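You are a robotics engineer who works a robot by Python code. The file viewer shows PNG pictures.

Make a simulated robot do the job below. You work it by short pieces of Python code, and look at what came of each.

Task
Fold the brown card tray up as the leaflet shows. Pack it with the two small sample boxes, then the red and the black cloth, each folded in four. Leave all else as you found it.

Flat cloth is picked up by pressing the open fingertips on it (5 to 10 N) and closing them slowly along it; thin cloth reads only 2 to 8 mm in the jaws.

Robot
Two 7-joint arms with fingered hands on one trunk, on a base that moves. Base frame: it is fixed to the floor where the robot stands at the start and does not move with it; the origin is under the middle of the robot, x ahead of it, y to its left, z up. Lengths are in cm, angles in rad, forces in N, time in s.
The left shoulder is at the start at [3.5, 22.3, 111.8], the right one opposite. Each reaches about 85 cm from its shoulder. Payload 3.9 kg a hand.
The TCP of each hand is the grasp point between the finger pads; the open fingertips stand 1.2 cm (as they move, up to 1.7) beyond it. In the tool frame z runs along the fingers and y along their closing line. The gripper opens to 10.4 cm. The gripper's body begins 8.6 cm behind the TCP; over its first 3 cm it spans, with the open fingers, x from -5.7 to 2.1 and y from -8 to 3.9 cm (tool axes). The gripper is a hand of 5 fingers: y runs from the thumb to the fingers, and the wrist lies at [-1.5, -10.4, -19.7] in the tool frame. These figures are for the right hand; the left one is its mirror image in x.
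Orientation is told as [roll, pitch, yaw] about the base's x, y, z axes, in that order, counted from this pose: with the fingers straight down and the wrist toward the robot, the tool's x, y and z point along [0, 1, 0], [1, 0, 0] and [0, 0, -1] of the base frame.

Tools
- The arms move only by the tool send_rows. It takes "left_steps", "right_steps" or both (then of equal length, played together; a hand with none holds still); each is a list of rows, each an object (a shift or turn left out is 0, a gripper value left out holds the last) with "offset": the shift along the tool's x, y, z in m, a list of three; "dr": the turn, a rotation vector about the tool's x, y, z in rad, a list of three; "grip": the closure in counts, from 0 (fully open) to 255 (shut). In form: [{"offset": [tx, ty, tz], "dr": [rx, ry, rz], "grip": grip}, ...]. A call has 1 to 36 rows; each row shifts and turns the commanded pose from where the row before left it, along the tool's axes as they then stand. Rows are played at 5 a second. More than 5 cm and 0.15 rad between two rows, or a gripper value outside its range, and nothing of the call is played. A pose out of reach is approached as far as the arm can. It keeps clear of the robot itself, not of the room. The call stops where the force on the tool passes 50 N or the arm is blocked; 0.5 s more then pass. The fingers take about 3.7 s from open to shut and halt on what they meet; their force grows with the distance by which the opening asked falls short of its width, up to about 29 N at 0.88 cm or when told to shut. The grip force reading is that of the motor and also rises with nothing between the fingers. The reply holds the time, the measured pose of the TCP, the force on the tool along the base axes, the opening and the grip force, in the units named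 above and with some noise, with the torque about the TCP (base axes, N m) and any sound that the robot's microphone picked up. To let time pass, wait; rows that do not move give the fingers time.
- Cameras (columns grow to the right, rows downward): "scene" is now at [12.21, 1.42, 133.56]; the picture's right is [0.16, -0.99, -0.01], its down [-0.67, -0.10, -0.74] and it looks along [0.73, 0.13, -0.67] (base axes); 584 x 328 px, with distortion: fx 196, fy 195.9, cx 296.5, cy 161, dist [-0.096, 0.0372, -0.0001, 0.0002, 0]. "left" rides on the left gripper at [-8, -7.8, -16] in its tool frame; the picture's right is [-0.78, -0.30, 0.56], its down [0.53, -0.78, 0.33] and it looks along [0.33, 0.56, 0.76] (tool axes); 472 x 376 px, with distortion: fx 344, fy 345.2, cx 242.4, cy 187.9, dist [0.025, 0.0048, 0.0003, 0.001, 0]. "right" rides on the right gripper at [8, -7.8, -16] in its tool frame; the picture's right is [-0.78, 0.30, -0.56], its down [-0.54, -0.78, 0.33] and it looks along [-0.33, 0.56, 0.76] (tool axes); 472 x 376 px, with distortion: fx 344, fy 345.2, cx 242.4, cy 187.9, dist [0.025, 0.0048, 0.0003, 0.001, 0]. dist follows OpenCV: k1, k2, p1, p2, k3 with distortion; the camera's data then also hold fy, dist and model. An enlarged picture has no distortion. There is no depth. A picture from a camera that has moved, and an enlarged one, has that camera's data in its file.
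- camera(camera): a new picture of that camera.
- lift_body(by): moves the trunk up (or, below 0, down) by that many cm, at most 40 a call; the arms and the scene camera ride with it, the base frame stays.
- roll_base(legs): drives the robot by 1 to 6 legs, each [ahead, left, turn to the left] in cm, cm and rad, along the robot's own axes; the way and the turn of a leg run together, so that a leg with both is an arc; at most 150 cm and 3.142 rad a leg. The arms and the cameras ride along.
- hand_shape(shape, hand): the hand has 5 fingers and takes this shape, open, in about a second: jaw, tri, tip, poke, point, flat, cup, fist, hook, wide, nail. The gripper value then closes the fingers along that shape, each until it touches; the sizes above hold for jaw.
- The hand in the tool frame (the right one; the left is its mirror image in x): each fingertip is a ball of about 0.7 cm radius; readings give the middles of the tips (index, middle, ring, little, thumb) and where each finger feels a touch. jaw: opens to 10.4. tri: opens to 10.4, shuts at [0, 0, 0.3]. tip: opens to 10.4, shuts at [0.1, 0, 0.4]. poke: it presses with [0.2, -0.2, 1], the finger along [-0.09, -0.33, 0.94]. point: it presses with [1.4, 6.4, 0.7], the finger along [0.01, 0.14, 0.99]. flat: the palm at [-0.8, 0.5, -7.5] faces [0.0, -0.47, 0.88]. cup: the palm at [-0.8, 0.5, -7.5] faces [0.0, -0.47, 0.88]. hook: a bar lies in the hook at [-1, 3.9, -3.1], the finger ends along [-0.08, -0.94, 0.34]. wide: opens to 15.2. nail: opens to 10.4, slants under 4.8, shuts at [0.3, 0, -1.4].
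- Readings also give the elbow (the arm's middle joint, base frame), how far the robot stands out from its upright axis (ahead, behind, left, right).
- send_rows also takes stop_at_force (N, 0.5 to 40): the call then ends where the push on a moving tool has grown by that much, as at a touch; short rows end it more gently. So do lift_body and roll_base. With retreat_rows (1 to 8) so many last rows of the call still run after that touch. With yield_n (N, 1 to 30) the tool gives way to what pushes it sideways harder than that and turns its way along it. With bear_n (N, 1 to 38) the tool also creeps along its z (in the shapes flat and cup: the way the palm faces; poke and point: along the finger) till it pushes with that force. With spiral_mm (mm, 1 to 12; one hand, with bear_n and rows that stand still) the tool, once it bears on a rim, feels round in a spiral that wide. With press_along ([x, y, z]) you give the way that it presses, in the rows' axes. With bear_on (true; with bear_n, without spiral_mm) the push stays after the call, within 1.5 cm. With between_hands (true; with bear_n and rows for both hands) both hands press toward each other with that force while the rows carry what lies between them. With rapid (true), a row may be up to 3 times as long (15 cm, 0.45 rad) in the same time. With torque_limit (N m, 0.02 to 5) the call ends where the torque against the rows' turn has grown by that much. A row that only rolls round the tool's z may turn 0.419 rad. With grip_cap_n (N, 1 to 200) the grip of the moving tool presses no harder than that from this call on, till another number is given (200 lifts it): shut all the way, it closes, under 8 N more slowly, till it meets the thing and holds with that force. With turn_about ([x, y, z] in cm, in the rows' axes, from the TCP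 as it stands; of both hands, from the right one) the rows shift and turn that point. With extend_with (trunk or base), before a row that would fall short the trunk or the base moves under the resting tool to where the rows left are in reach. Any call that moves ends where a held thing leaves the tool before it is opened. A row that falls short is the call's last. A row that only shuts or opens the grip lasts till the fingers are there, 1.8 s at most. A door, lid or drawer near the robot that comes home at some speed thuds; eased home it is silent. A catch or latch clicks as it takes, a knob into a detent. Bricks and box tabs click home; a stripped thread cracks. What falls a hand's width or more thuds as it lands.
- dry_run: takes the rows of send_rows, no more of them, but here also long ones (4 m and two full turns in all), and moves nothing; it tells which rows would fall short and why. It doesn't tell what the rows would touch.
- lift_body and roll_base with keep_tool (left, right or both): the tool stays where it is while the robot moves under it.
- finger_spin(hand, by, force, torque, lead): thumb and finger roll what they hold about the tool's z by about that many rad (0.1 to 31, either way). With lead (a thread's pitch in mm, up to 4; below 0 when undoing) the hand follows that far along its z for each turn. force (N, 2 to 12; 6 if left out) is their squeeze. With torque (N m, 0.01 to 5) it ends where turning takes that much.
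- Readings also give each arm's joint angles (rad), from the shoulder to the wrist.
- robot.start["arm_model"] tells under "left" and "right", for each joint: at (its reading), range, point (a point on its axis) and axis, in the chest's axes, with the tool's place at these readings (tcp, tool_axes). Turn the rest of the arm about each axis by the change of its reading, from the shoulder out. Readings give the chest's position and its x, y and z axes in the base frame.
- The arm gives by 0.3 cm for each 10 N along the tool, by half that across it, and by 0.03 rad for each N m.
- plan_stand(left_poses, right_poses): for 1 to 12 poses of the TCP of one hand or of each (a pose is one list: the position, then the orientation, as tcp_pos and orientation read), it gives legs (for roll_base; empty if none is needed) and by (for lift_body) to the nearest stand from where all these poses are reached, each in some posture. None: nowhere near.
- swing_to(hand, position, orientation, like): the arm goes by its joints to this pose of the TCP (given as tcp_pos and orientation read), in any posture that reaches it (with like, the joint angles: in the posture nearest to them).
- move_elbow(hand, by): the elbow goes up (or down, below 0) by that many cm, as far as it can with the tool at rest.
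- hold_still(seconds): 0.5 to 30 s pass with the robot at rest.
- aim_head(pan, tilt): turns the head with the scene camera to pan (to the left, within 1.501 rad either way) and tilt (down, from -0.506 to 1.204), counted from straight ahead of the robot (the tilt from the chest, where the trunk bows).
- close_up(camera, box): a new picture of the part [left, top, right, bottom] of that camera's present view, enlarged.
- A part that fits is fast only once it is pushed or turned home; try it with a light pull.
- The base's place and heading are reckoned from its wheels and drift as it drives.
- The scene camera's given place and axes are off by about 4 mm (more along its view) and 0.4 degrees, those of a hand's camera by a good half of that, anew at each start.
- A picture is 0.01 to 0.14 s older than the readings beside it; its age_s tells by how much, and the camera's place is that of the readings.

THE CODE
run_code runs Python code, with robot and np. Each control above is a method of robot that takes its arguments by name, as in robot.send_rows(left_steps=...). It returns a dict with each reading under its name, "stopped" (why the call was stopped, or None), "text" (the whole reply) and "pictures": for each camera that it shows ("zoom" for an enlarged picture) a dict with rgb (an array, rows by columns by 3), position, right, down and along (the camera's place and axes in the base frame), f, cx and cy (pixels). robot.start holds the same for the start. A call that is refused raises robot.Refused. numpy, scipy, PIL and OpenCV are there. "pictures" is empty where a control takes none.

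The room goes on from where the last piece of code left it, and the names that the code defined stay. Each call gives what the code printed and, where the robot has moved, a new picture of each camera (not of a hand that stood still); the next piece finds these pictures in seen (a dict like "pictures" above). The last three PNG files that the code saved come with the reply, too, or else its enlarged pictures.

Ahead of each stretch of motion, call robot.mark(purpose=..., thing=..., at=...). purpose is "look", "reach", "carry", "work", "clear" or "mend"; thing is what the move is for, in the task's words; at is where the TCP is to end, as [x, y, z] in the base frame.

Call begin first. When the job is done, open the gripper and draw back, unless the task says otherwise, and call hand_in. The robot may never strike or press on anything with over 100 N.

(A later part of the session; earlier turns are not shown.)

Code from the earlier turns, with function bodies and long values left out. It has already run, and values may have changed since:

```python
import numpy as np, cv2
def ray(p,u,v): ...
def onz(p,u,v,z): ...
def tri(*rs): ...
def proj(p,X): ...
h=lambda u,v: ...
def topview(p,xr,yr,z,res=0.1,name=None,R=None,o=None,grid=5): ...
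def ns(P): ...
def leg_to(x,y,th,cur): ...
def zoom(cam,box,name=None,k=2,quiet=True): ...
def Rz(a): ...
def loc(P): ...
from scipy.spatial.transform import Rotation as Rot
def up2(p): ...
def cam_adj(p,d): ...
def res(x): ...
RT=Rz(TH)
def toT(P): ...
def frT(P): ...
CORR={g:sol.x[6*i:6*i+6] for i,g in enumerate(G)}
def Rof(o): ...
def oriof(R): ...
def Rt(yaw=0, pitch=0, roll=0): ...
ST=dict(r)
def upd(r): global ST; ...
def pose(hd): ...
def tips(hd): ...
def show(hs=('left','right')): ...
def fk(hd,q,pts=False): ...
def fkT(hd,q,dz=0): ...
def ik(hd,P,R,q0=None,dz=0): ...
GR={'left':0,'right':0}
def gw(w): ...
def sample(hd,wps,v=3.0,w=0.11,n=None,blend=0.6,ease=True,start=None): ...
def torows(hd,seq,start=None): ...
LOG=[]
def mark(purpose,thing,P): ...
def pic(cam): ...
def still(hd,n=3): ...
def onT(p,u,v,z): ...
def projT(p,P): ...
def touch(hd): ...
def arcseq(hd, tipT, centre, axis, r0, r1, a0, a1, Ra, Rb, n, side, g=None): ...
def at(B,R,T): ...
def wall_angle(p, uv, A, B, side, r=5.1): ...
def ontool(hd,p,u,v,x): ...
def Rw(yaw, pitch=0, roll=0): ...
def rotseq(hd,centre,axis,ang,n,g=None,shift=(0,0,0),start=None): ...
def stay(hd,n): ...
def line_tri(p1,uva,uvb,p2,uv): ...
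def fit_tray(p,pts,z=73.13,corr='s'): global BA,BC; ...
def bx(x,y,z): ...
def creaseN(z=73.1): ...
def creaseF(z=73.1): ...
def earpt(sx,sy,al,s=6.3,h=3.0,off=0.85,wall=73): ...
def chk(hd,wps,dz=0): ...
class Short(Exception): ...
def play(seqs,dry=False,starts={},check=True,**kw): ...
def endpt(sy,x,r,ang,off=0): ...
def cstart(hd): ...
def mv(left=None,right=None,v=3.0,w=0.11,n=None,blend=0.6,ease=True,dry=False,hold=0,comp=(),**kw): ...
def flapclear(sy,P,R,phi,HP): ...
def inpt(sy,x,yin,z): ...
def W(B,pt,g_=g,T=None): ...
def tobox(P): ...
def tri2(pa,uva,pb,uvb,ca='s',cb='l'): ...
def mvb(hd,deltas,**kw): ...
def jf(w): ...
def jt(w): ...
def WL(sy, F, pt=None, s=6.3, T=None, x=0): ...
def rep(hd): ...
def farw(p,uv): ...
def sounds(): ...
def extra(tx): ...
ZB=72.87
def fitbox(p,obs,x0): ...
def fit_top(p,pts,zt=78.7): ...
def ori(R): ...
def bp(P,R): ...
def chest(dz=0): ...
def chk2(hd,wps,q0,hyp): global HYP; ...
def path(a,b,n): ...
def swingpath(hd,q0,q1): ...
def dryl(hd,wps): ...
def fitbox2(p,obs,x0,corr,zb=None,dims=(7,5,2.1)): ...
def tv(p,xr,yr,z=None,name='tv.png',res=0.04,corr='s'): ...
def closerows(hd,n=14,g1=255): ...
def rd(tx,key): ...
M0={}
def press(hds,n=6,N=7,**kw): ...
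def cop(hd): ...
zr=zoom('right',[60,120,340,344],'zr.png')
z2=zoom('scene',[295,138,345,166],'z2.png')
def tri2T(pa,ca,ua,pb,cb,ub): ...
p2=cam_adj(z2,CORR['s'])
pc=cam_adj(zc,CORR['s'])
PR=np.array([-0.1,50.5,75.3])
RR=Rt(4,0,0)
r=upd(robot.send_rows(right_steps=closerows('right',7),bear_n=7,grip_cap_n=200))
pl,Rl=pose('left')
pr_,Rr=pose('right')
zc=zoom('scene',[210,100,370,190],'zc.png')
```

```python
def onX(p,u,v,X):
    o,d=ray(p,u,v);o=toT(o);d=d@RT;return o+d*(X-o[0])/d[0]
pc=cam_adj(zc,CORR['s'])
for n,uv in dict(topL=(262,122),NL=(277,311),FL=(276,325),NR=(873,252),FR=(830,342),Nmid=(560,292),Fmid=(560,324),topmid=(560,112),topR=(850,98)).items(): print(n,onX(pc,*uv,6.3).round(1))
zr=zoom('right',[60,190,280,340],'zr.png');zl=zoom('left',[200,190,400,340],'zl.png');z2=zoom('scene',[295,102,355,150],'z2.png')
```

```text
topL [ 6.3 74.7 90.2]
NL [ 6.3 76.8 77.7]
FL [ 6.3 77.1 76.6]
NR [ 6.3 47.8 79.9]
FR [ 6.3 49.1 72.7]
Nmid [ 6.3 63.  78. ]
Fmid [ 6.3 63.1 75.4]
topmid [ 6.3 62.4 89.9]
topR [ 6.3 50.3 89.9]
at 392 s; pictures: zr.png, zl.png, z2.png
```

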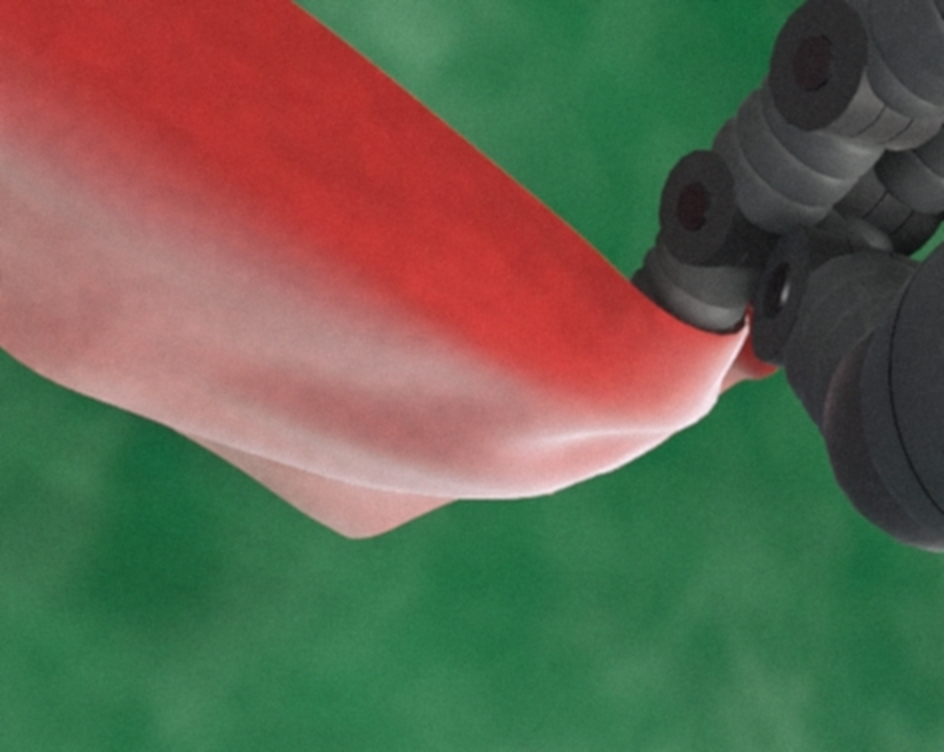

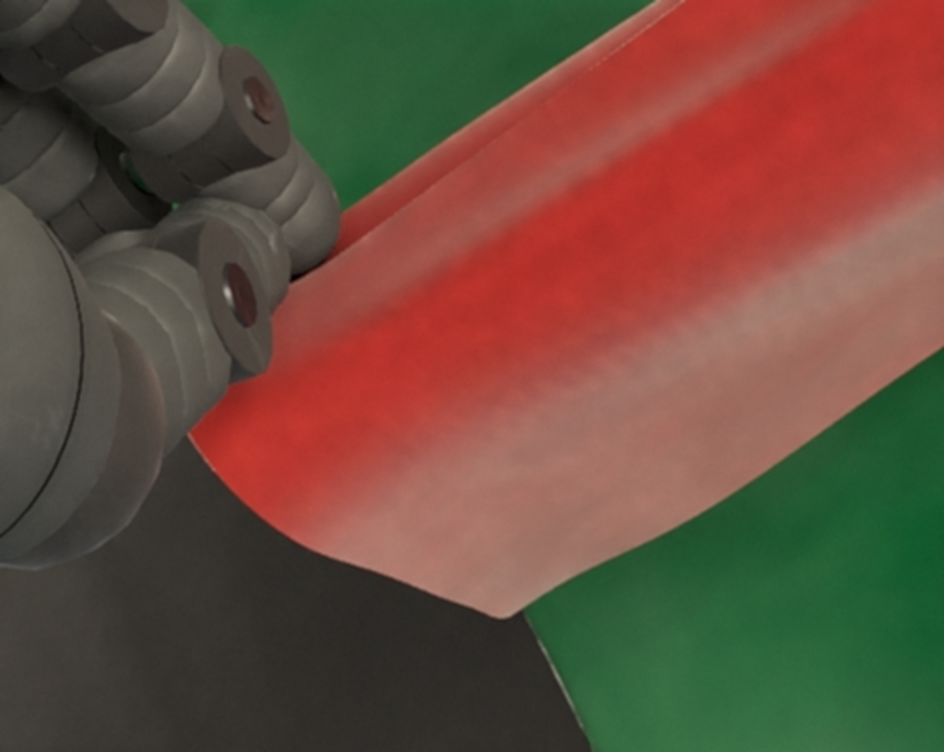

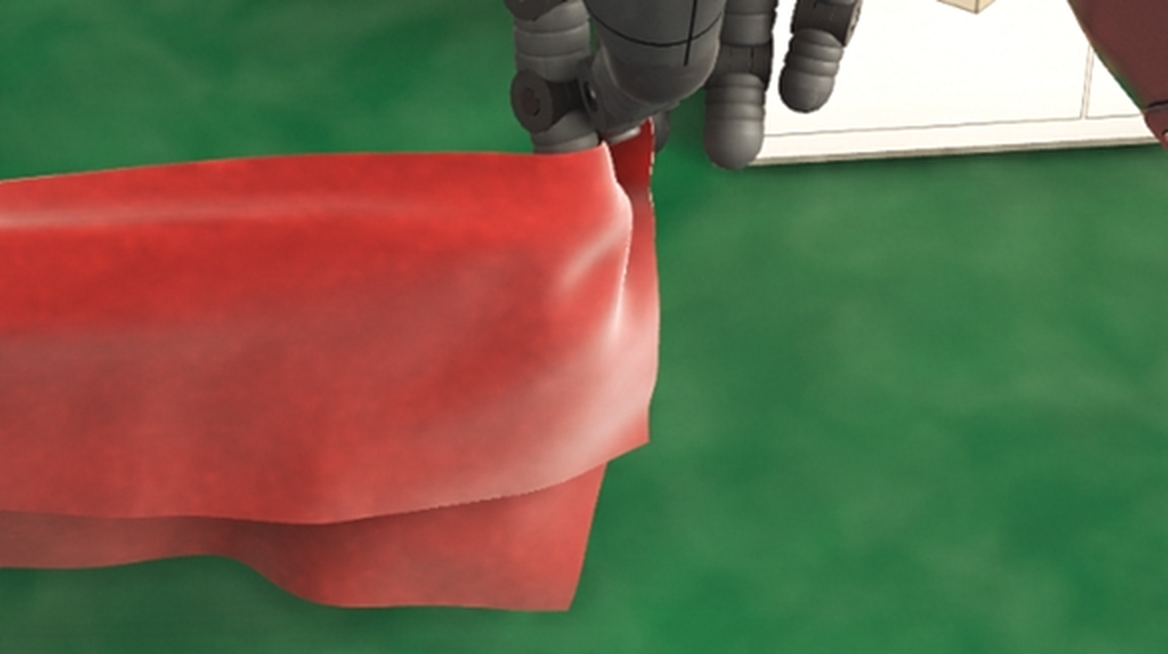

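```python
print('FR',tri2T(z2,'s',(570,610),zr,'r',(355,538)))
print('L',tri2T(zc,'s',(276,325),zl,'l',(505,618)),tri2T(zc,'s',(277,311),zl,'l',(505,618)))
p2=cam_adj(z2,CORR['s']);prr=cam_adj(zr,CORR['r'])
for X in[3,4,5,6,7,8]:
    P=onX(p2,648,441,X);print(P.round(1),projT(prr,P).round(0))
print(tips('right').round(1),tips('left').round(1))
```

```text
FR (array([ 4.98, 49.34, 74.4 ]), 0.05)
L (array([ 4.  , 76.28, 79.56]), 0.05) (array([ 3.69, 75.83, 80.95]), 0.03)
[ 3.  48.9 83.7] [[515. 621.]]
[ 4.  48.6 82.5] [[527. 575.]]
[ 5.  48.3 81.3] [[538. 534.]]
[ 6.  47.9 80.1] [[548. 498.]]
[ 7.  47.6 78.9] [[557. 466.]]
[ 8.  47.3 77.7] [[565. 438.]]
[[ 5.8 51.3 90. ]
 [ 7.7 49.4 89.3]
 [ 6.5 47.5 90.1]
 [ 6.7 46.1 91.2]
 [ 7.2 50.3 90.5]] [[ 7.1 72.8 89.6]
 [ 6.5 74.8 89.8]
 [ 6.4 76.5 90.1]
 [ 6.7 78.  91.4]
 [ 6.7 73.5 90.2]]
at 392 s; pictures: none, as the robot has not moved
```

```python
def LR(X,z,pt,yl=73.65,yr=50.35,g=255): return ([X,yl,z],Rt(-4,pt,0),g),([X,yr,z],Rt(4,pt,0),g)
W=[LR(8,89.3,0),LR(6.2,86.2,-3),LR(4,84,-6),LR(-1,80.7,-12),LR(-7.5,75.3,-20,73.5,50.5)]
mark('work','red cloth',[-7.5,50.5,75.3])
mv(left=[w[0] for w in W],right=[w[1] for w in W],v=1.0,blend=1.0);show()
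zc=zoom('scene',[220,112,360,200],'zc.png')
```

```text
t 398.1 stopped None
left [-7.54 73.54 75.21] ypr [ -4.1 -19.8  -0.1] F [ 0.08 -1.41 -0.4 ] w 0.0 gf 10.0 q [ 0.5   0.79 -1.24  2.3  -0.33 -1.4   1.38]
right [-7.56 50.47 75.2 ] ypr [  3.9 -20.1   0. ] F [0.18 1.85 0.8 ] w 0.0 gf 29.0 q [ 0.3   0.62 -0.97  2.24 -0.31 -1.25  1.06]
at 398 s; pictures: scene, right, left, zc.png
```

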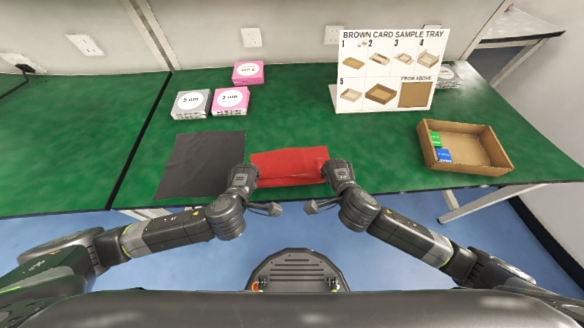

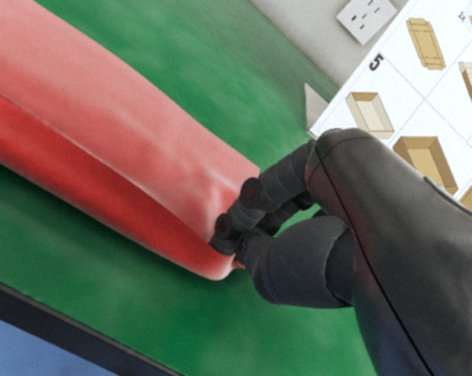

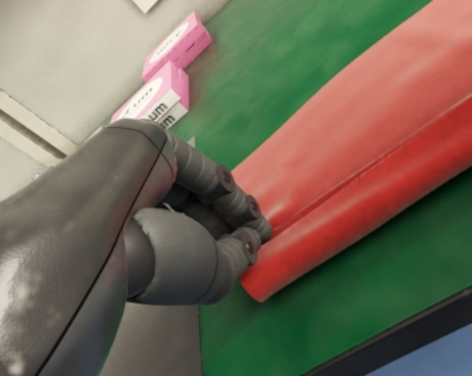

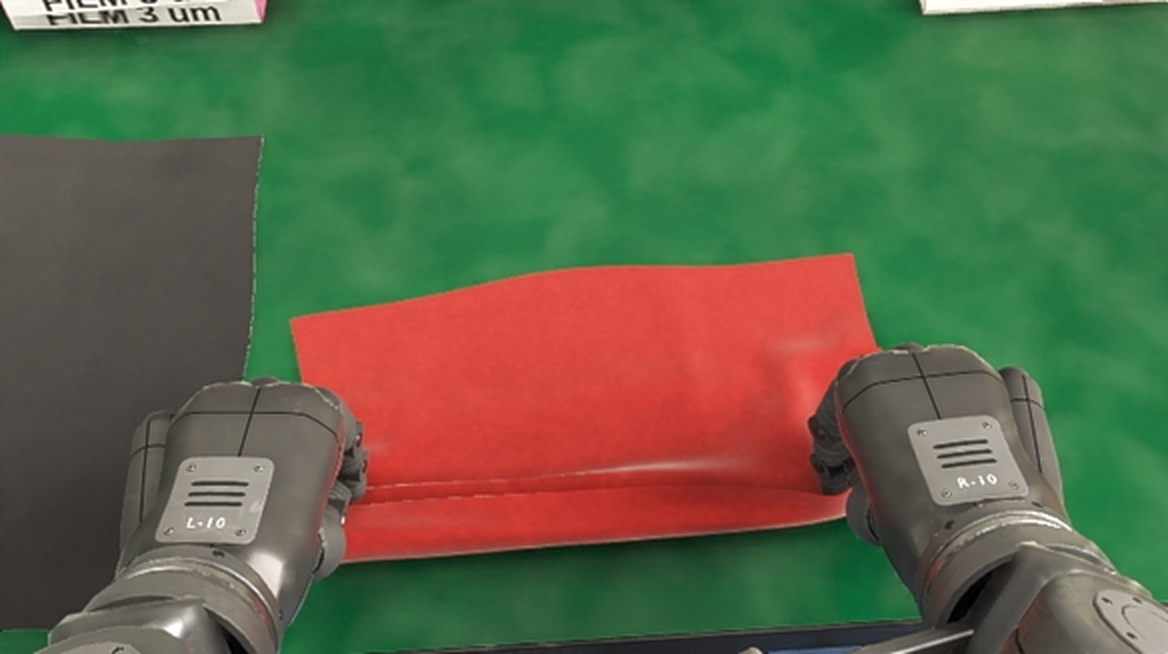

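```python
pl,Rl=pose('left');pr_,Rr=pose('right')
mark('mend','red cloth',[3,47,81])
play({'left':[(pl,Rl,gw(2.6))],'right':[(pr_,Rr,gw(2.6))]},grip_cap_n=200);show()
mv(left=[(pl+[0,0.3,3],Rl,None),([-2,77,81],Rt(-20,-5,0),gw(3))],right=[(pr_+[0,-0.3,3],Rr,None),([0,46,81],Rt(20,-5,0),gw(3))],v=1.5);show()
zc=zoom('scene',[220,112,360,200],'zc.png');tv(zc,(-17,20),(42,84));
```

```text
t 399.5 stopped None
left [-7.53 73.6  75.2 ] ypr [ -4.1 -19.8  -0.1] F [ 0.28  0.02 -0.4 ] w 2.62 gf 0.0 q [ 0.5   0.79 -1.24  2.3  -0.33 -1.4   1.38]
right [-7.54 50.44 75.2 ] ypr [  3.9 -20.1  -0.1] F [0.2  0.22 0.9 ] w 2.95 gf 0.1 q [ 0.3   0.62 -0.97  2.24 -0.31 -1.25  1.06]
t 402.7 stopped None
left [-2.07 76.98 80.97] ypr [-19.8  -5.3   0. ] F [-0.07  0.07 -0.2 ] w 2.97 gf 0.1 q [ 0.85  0.98 -1.09  2.23  0.52 -1.17  0.94]
right [-0.03 46.03 81.  ] ypr [19.9 -5.1  0.2] F [0.06 0.22 0.6 ] w 2.9 gf 0.0 q [ 0.73  0.75 -0.84  2.06  0.6  -1.22  0.59]
at 403 s; pictures: scene, right, left, zc.png, tv.png
```

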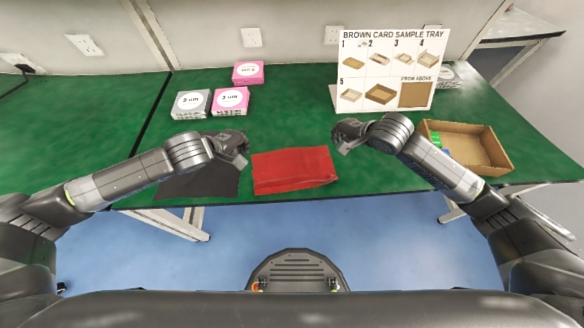

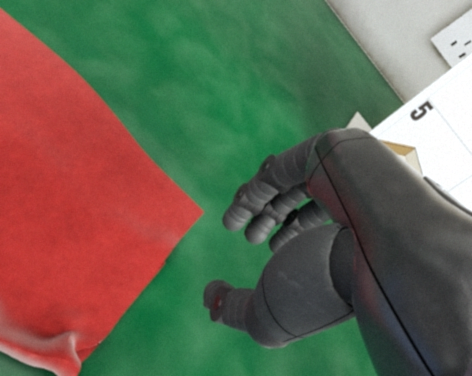

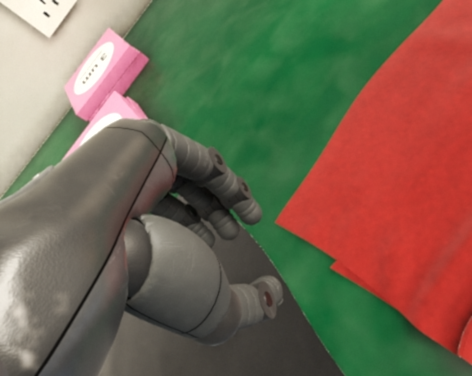

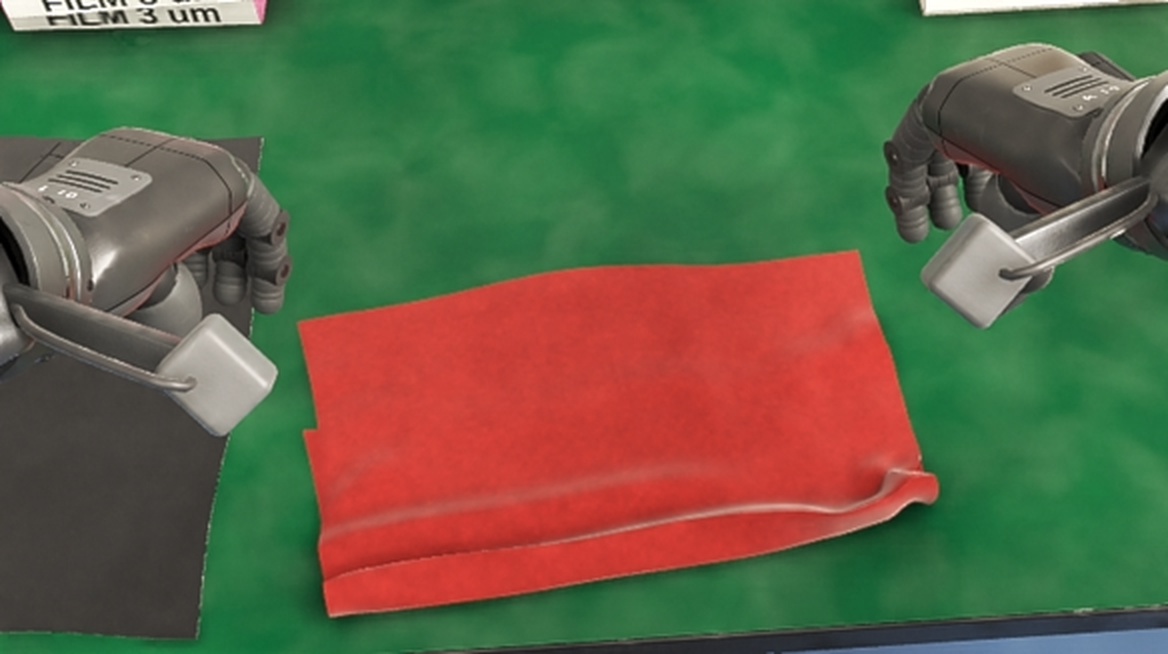

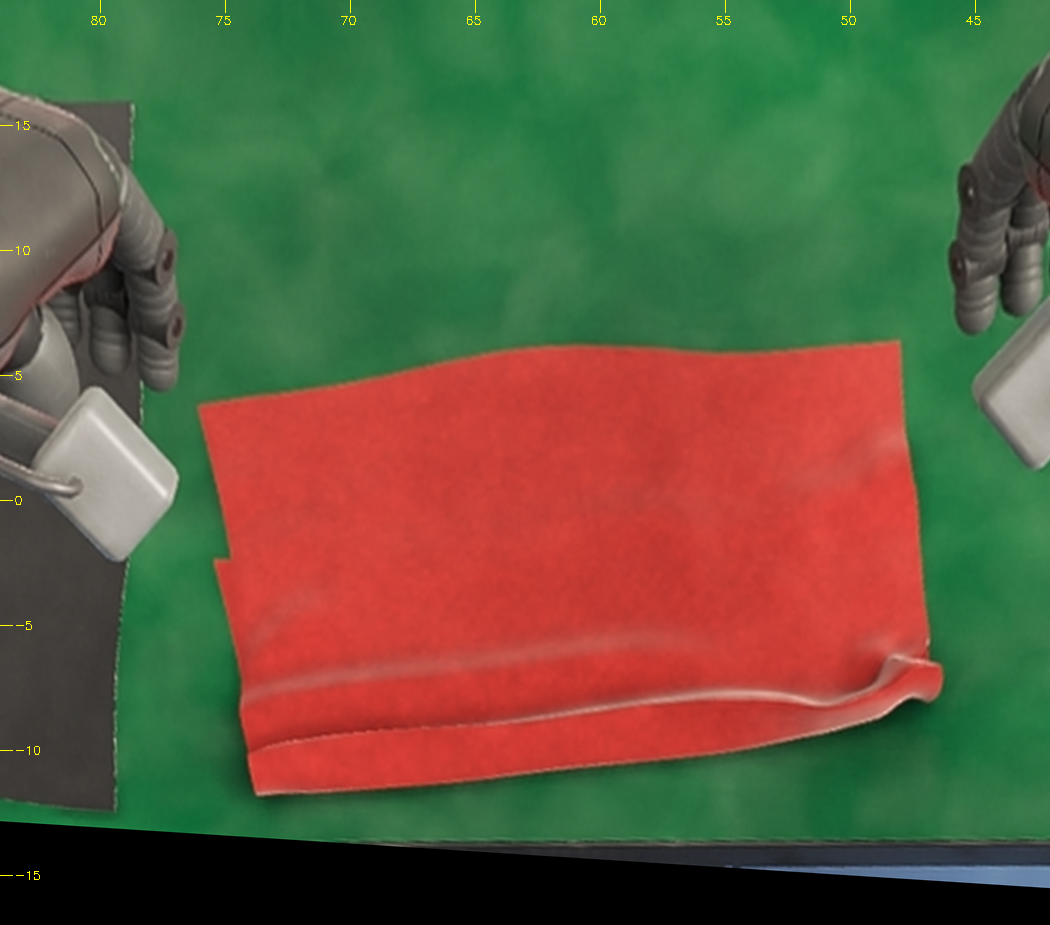

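```python
def zero(hds):
    for hd in hds: M0[hd]=(np.array(ST[hd+'_force'])@RT,np.array(ST[hd+'_moment'])@RT)
def pinch(hds,N=7,n0=6,steps=5,cap=200,gain=0.16):
    zero(hds);press(hds,n0,N)
    rows={}
    for hd in hds:
        c=cop(hd);a=np.clip(-c[1]*gain,-0.6,0.6)   # + lowers the fingers
        ax=np.array([1.,0,0]);R=pose(hd)[1]
        sg=1 if (R@Rot.from_rotvec(ax*0.01).as_matrix()@[0,1,0])[2]<(R@[0,1,0])[2] else -1
        rows[hd]=[dict(offset=[0,0,0],dr=[float(sg*np.radians(a)),0,0],grip=GR[hd])]+still(hd,1)+closerows(hd,steps)[:-1]
    r=upd(robot.send_rows(**{hd+'_steps':rows[hd] for hd in hds},bear_n=N,grip_cap_n=cap));LOG.append(r['text'])
    for hd in hds: GR[hd]=255
    for it in range(2):
        if not r['stopped']: break
        print('STOP',r['stopped'],[ST[hd+'_width'] for hd in hds])
        r=upd(robot.send_rows(**{hd+'_steps':still(hd,2) for hd in hds},bear_n=N));LOG.append(r['text'])
    show()
    for hd in hds: print(hd,np.array(ST[hd+'_fingertips'])[[0,1,4]].tolist())
RL=Rt(8);RR=Rt(6);PL=np.array([0.9,73.25,74.8]);PR=np.array([2.85,49.85,74.8])
mark('mend','red cloth',PR)
mv(left=[(PL+[-0.3,0.3,2.2],RL,gw(3.2)),(PL,RL,None)],right=[(PR+[-0.3,-0.3,2.2],RR,gw(3.2)),(PR,RR,None)],v=1.6,blend=0.5)
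zoom('left',[130,150,350,326],'zl0.png')
pinch(['left','right'])
zc=zoom('scene',[220,112,360,200],'zc.png');zoom('left',[130,150,350,326],'zl.png');zoom('right',[130,150,350,326],'zr.png')
```

```text
left F [-0.4  1.4  8.3] centre of push (tool x,y) [-0.9 -0.7]
right F [-0.4 -0.9  6.1] centre of push (tool x,y) [ 0.1 -2.1]
left F [-0.4  1.4  8.3] centre of push [-0.9 -0.7]
right F [-0.4 -0.9  6.1] centre of push [ 0.1 -2.1]
STOP stopped in row 4 (left hand): the held thing left the tool; the commanded pose is now the measured one [1.43, 1.08]
t 414.1 stopped None
left [ 0.97 73.16 74.23] ypr [ 8.  -0.1  0. ] F [ 0.93 -0.16  4.5 ] w 0.0 gf 28.9 q [ 0.81  0.61 -1.14  1.95  0.28 -1.53  1.32]
right [ 2.95 49.88 74.26] ypr [6.1 0.  0.2] F [-0.37  0.33  6.4 ] w 0.0 gf 29.3 q [ 0.73  0.5  -0.94  1.81  0.36 -1.32  0.8 ]
left [[-0.7, 0.36, 0.43], [1.18, 0.0, 0.32], [0.22, 0.5, 0.1]]
right [[0.68, 0.44, 0.39], [-0.89, 0.2, 0.35], [-0.1, 0.13, 0.18]]
at 415 s; pictures: scene, right, left, zc.png, zl.png, zr.png
```

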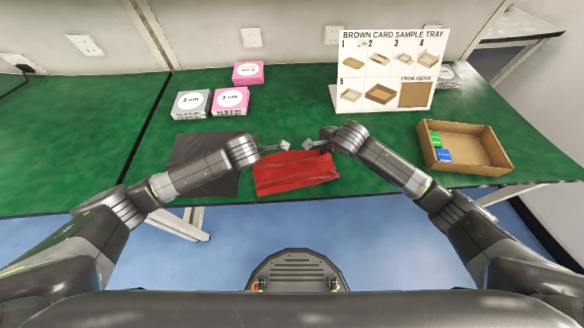

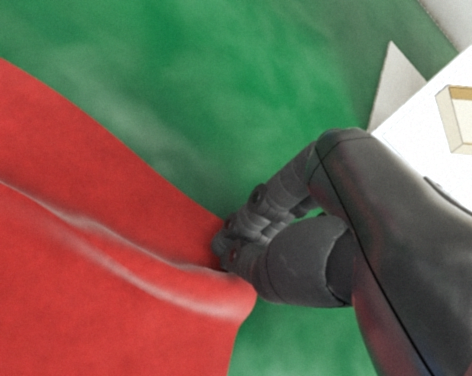

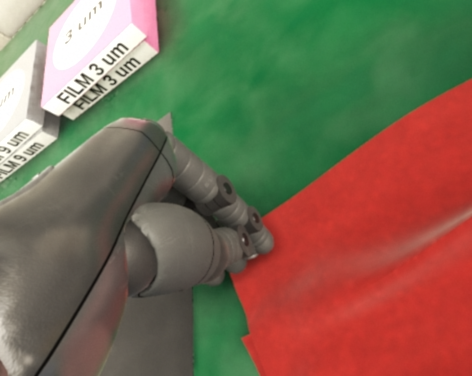

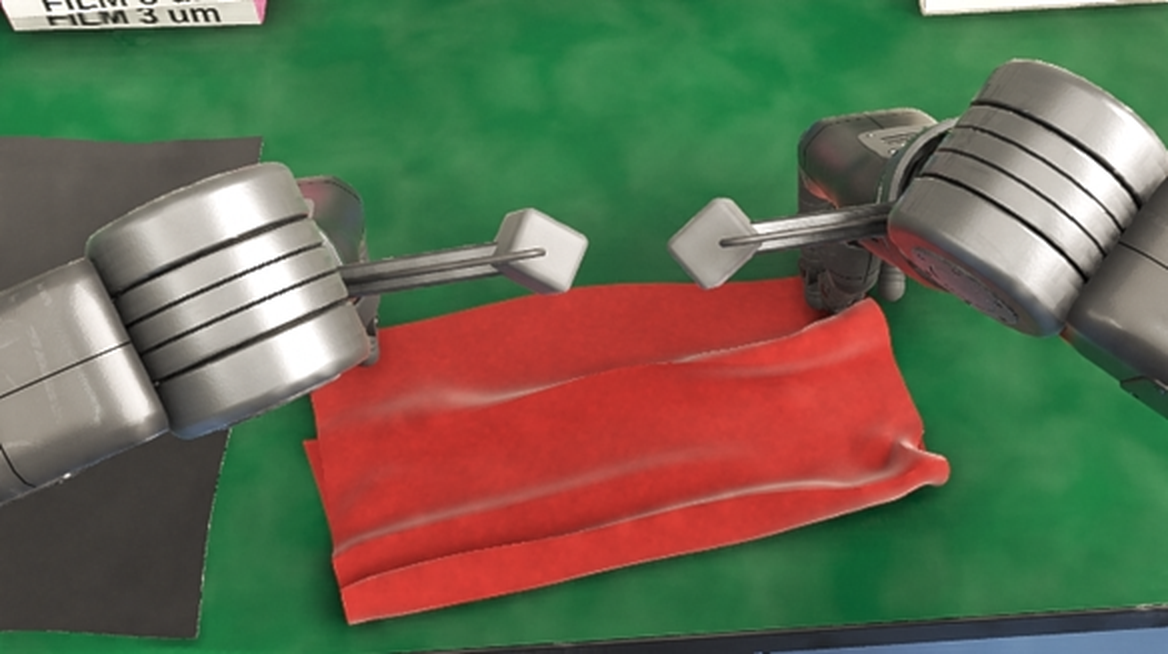

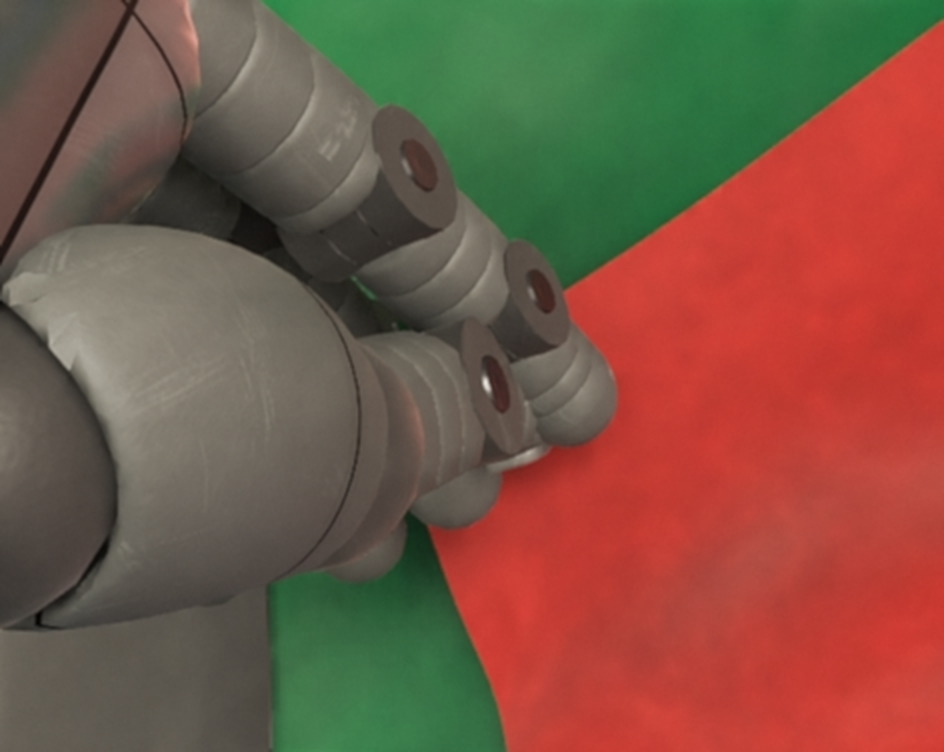

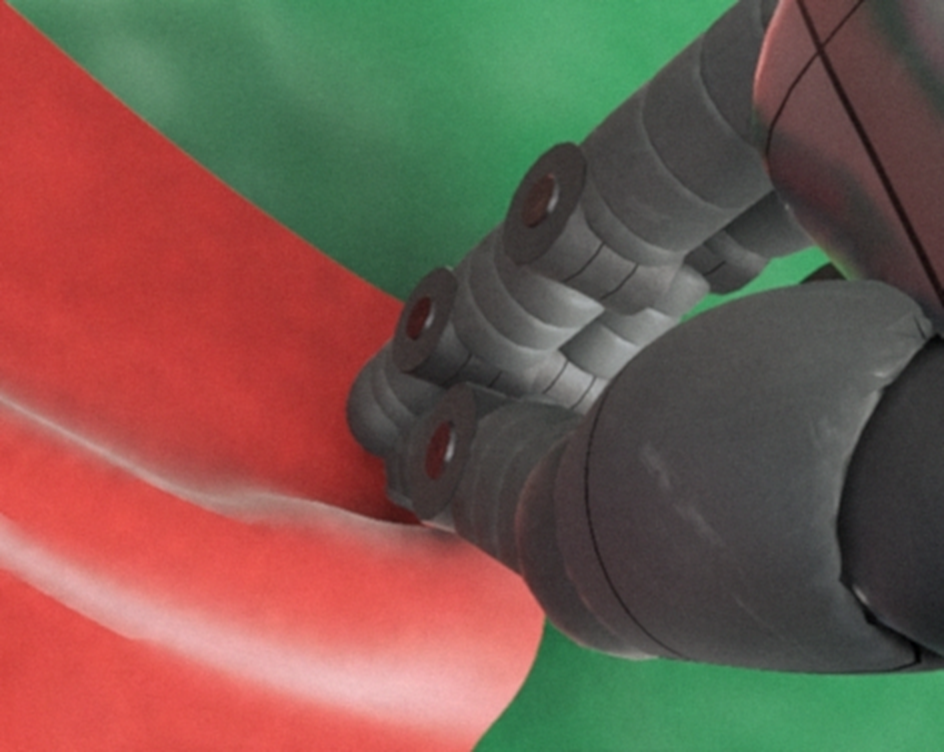

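```python
pl,Rl=pose('left');pr_,Rr=pose('right')
mark('mend','red cloth',[20,49.4,74.3])
mv(left=[([10,72.9,pl[2]],Rt(4),255)],right=[([11,49.6,pr_[2]],Rt(4),255)],v=1.0,bear_n=4,grip_cap_n=10);show()
zc=zoom('scene',[220,100,360,200],'zc.png')
```

```text
t 417.9 stopped None
left [ 9.95 72.93 74.26] ypr [ 4.1  0.  -0.1] F [-0.81  0.59  3.7 ] w 0.0 gf 10.1 q [ 0.92  0.52 -1.09  1.62  0.38 -1.33  1.1 ]
right [11.   49.63 74.25] ypr [4.1 0.  0.1] F [-0.39  0.62  3.8 ] w 0.0 gf 9.6 q [ 0.86  0.37 -0.92  1.48  0.4  -1.22  0.7 ]
at 418 s; pictures: scene, right, left, zc.png
```

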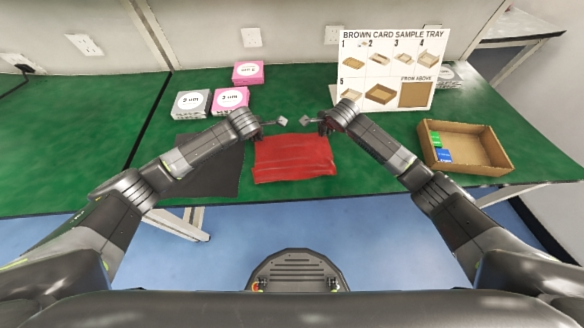

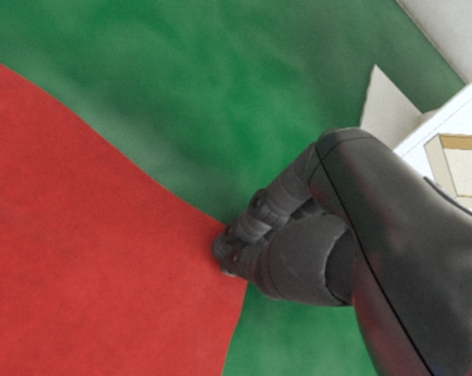

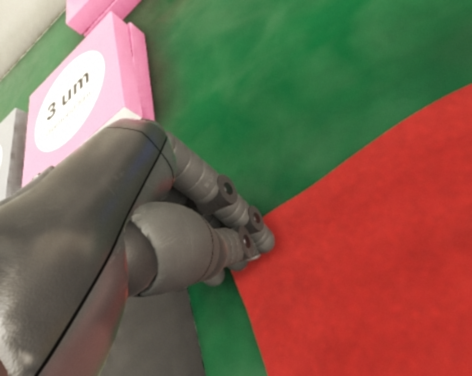

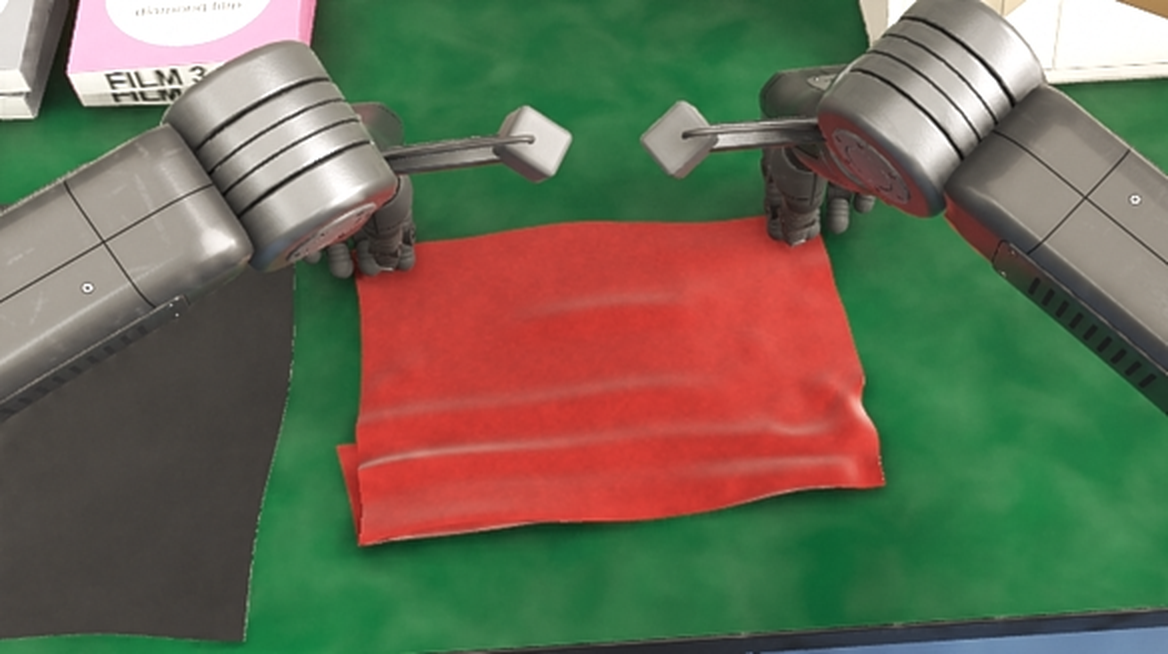

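```python
pl,Rl=pose('left');pr_,Rr=pose('right')
mv(left=[([19.8,72.6,pl[2]],Rt(2),255)],right=[([20.2,49.4,pr_[2]],Rt(2),255)],v=1.0,bear_n=4);show()
zc=zoom('scene',[220,100,360,200],'zc.png');tv(zc,(-12,25),(42,84));
```

```text
t 423.0 stopped None
left [19.86 72.6  74.26] ypr [2.1 0.1 0.3] F [-1.01  0.37  3.9 ] w 0.0 gf 9.6 q [ 1.07  0.33 -1.06  1.13  0.48 -1.12  0.86]
right [20.2  49.41 74.26] ypr [ 2.1  0.2 -0.2] F [-0.65  0.32  4.  ] w 0.0 gf 9.8 q [ 1.05  0.17 -0.89  0.95  0.46 -1.04  0.54]
at 423 s; pictures: scene, right, left, zc.png, tv.png
```

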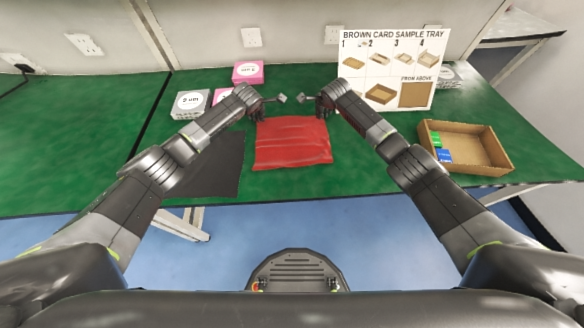

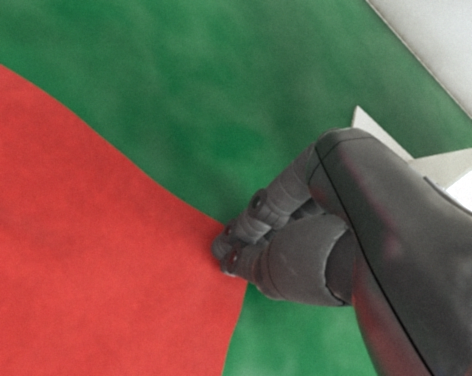

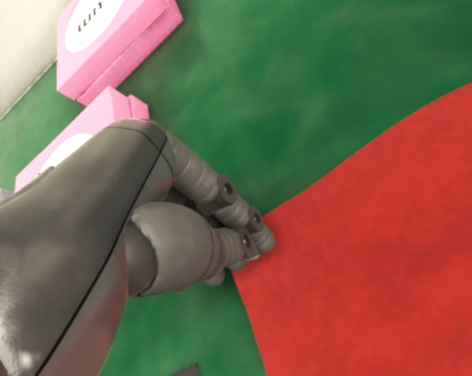

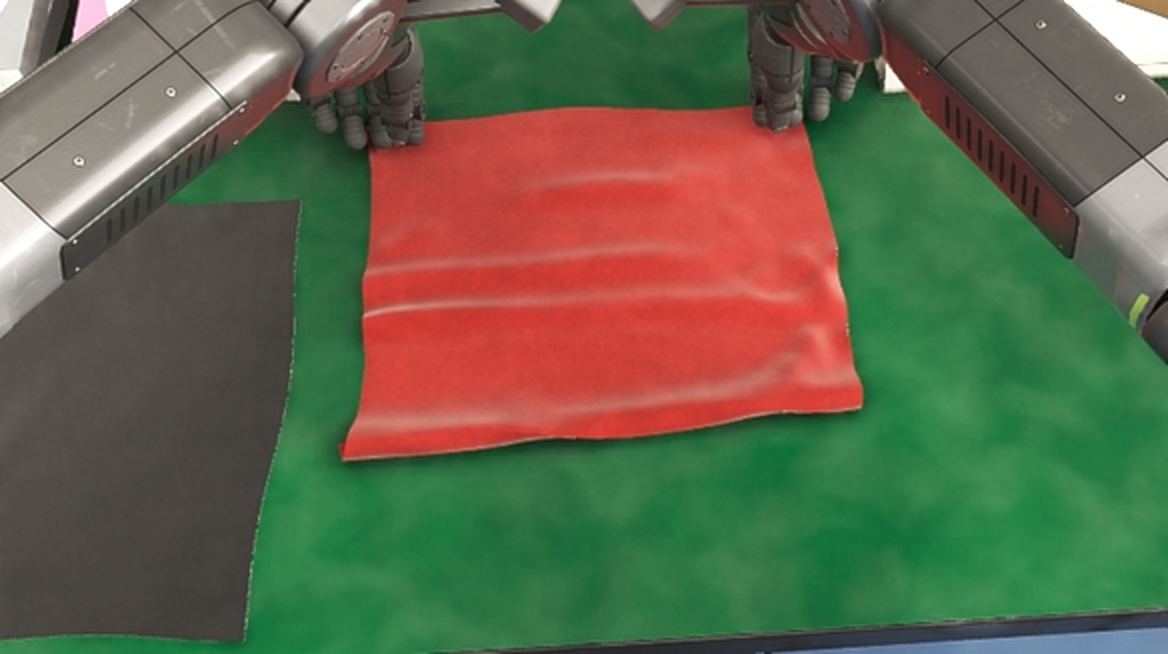

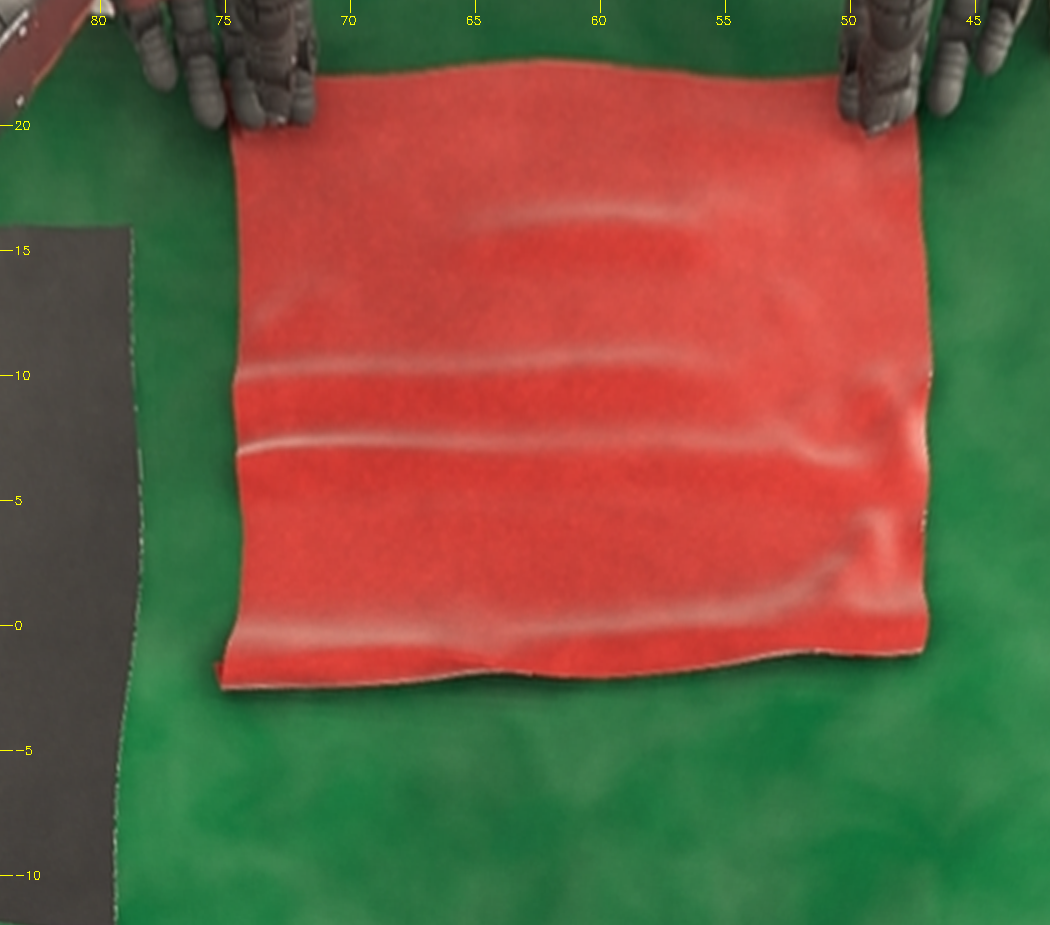

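```python
print(onT(cam_adj(zc,CORR['s']),300,100,ZB),onT(cam_adj(zc,CORR['s']),884,92,ZB))
pl,Rl=pose('left');pr_,Rr=pose('right')
mv(left=[([23.3,72.2,pl[2]],Rt(2),255)],right=[([23.7,49.2,pr_[2]],Rt(2),255)],v=0.8,bear_n=4);show()
zc=zoom('scene',[220,100,360,200],'zc.png');tv(zc,(-8,29),(42,84));z1=zoom('scene',[245,150,345,180],'z1.png')
```

```text
[24.6  79.48 72.87] [22.84 41.71 72.87]
t 427.0 stopped None
left [23.29 72.17 74.26] ypr [ 2.1  0.2 -0.3] F [-0.69  0.88  3.7 ] w 0.0 gf 10.2 q [ 1.13  0.23 -1.04  0.89  0.52 -1.02  0.76]
right [23.72 49.16 74.26] ypr [ 2.1  0.1 -0.2] F [-0.43  0.12  3.9 ] w 0.0 gf 9.9 q [ 1.16  0.06 -0.87  0.64  0.51 -0.91  0.42]
at 428 s; pictures: scene, right, left, zc.png, tv.png, z1.png
```

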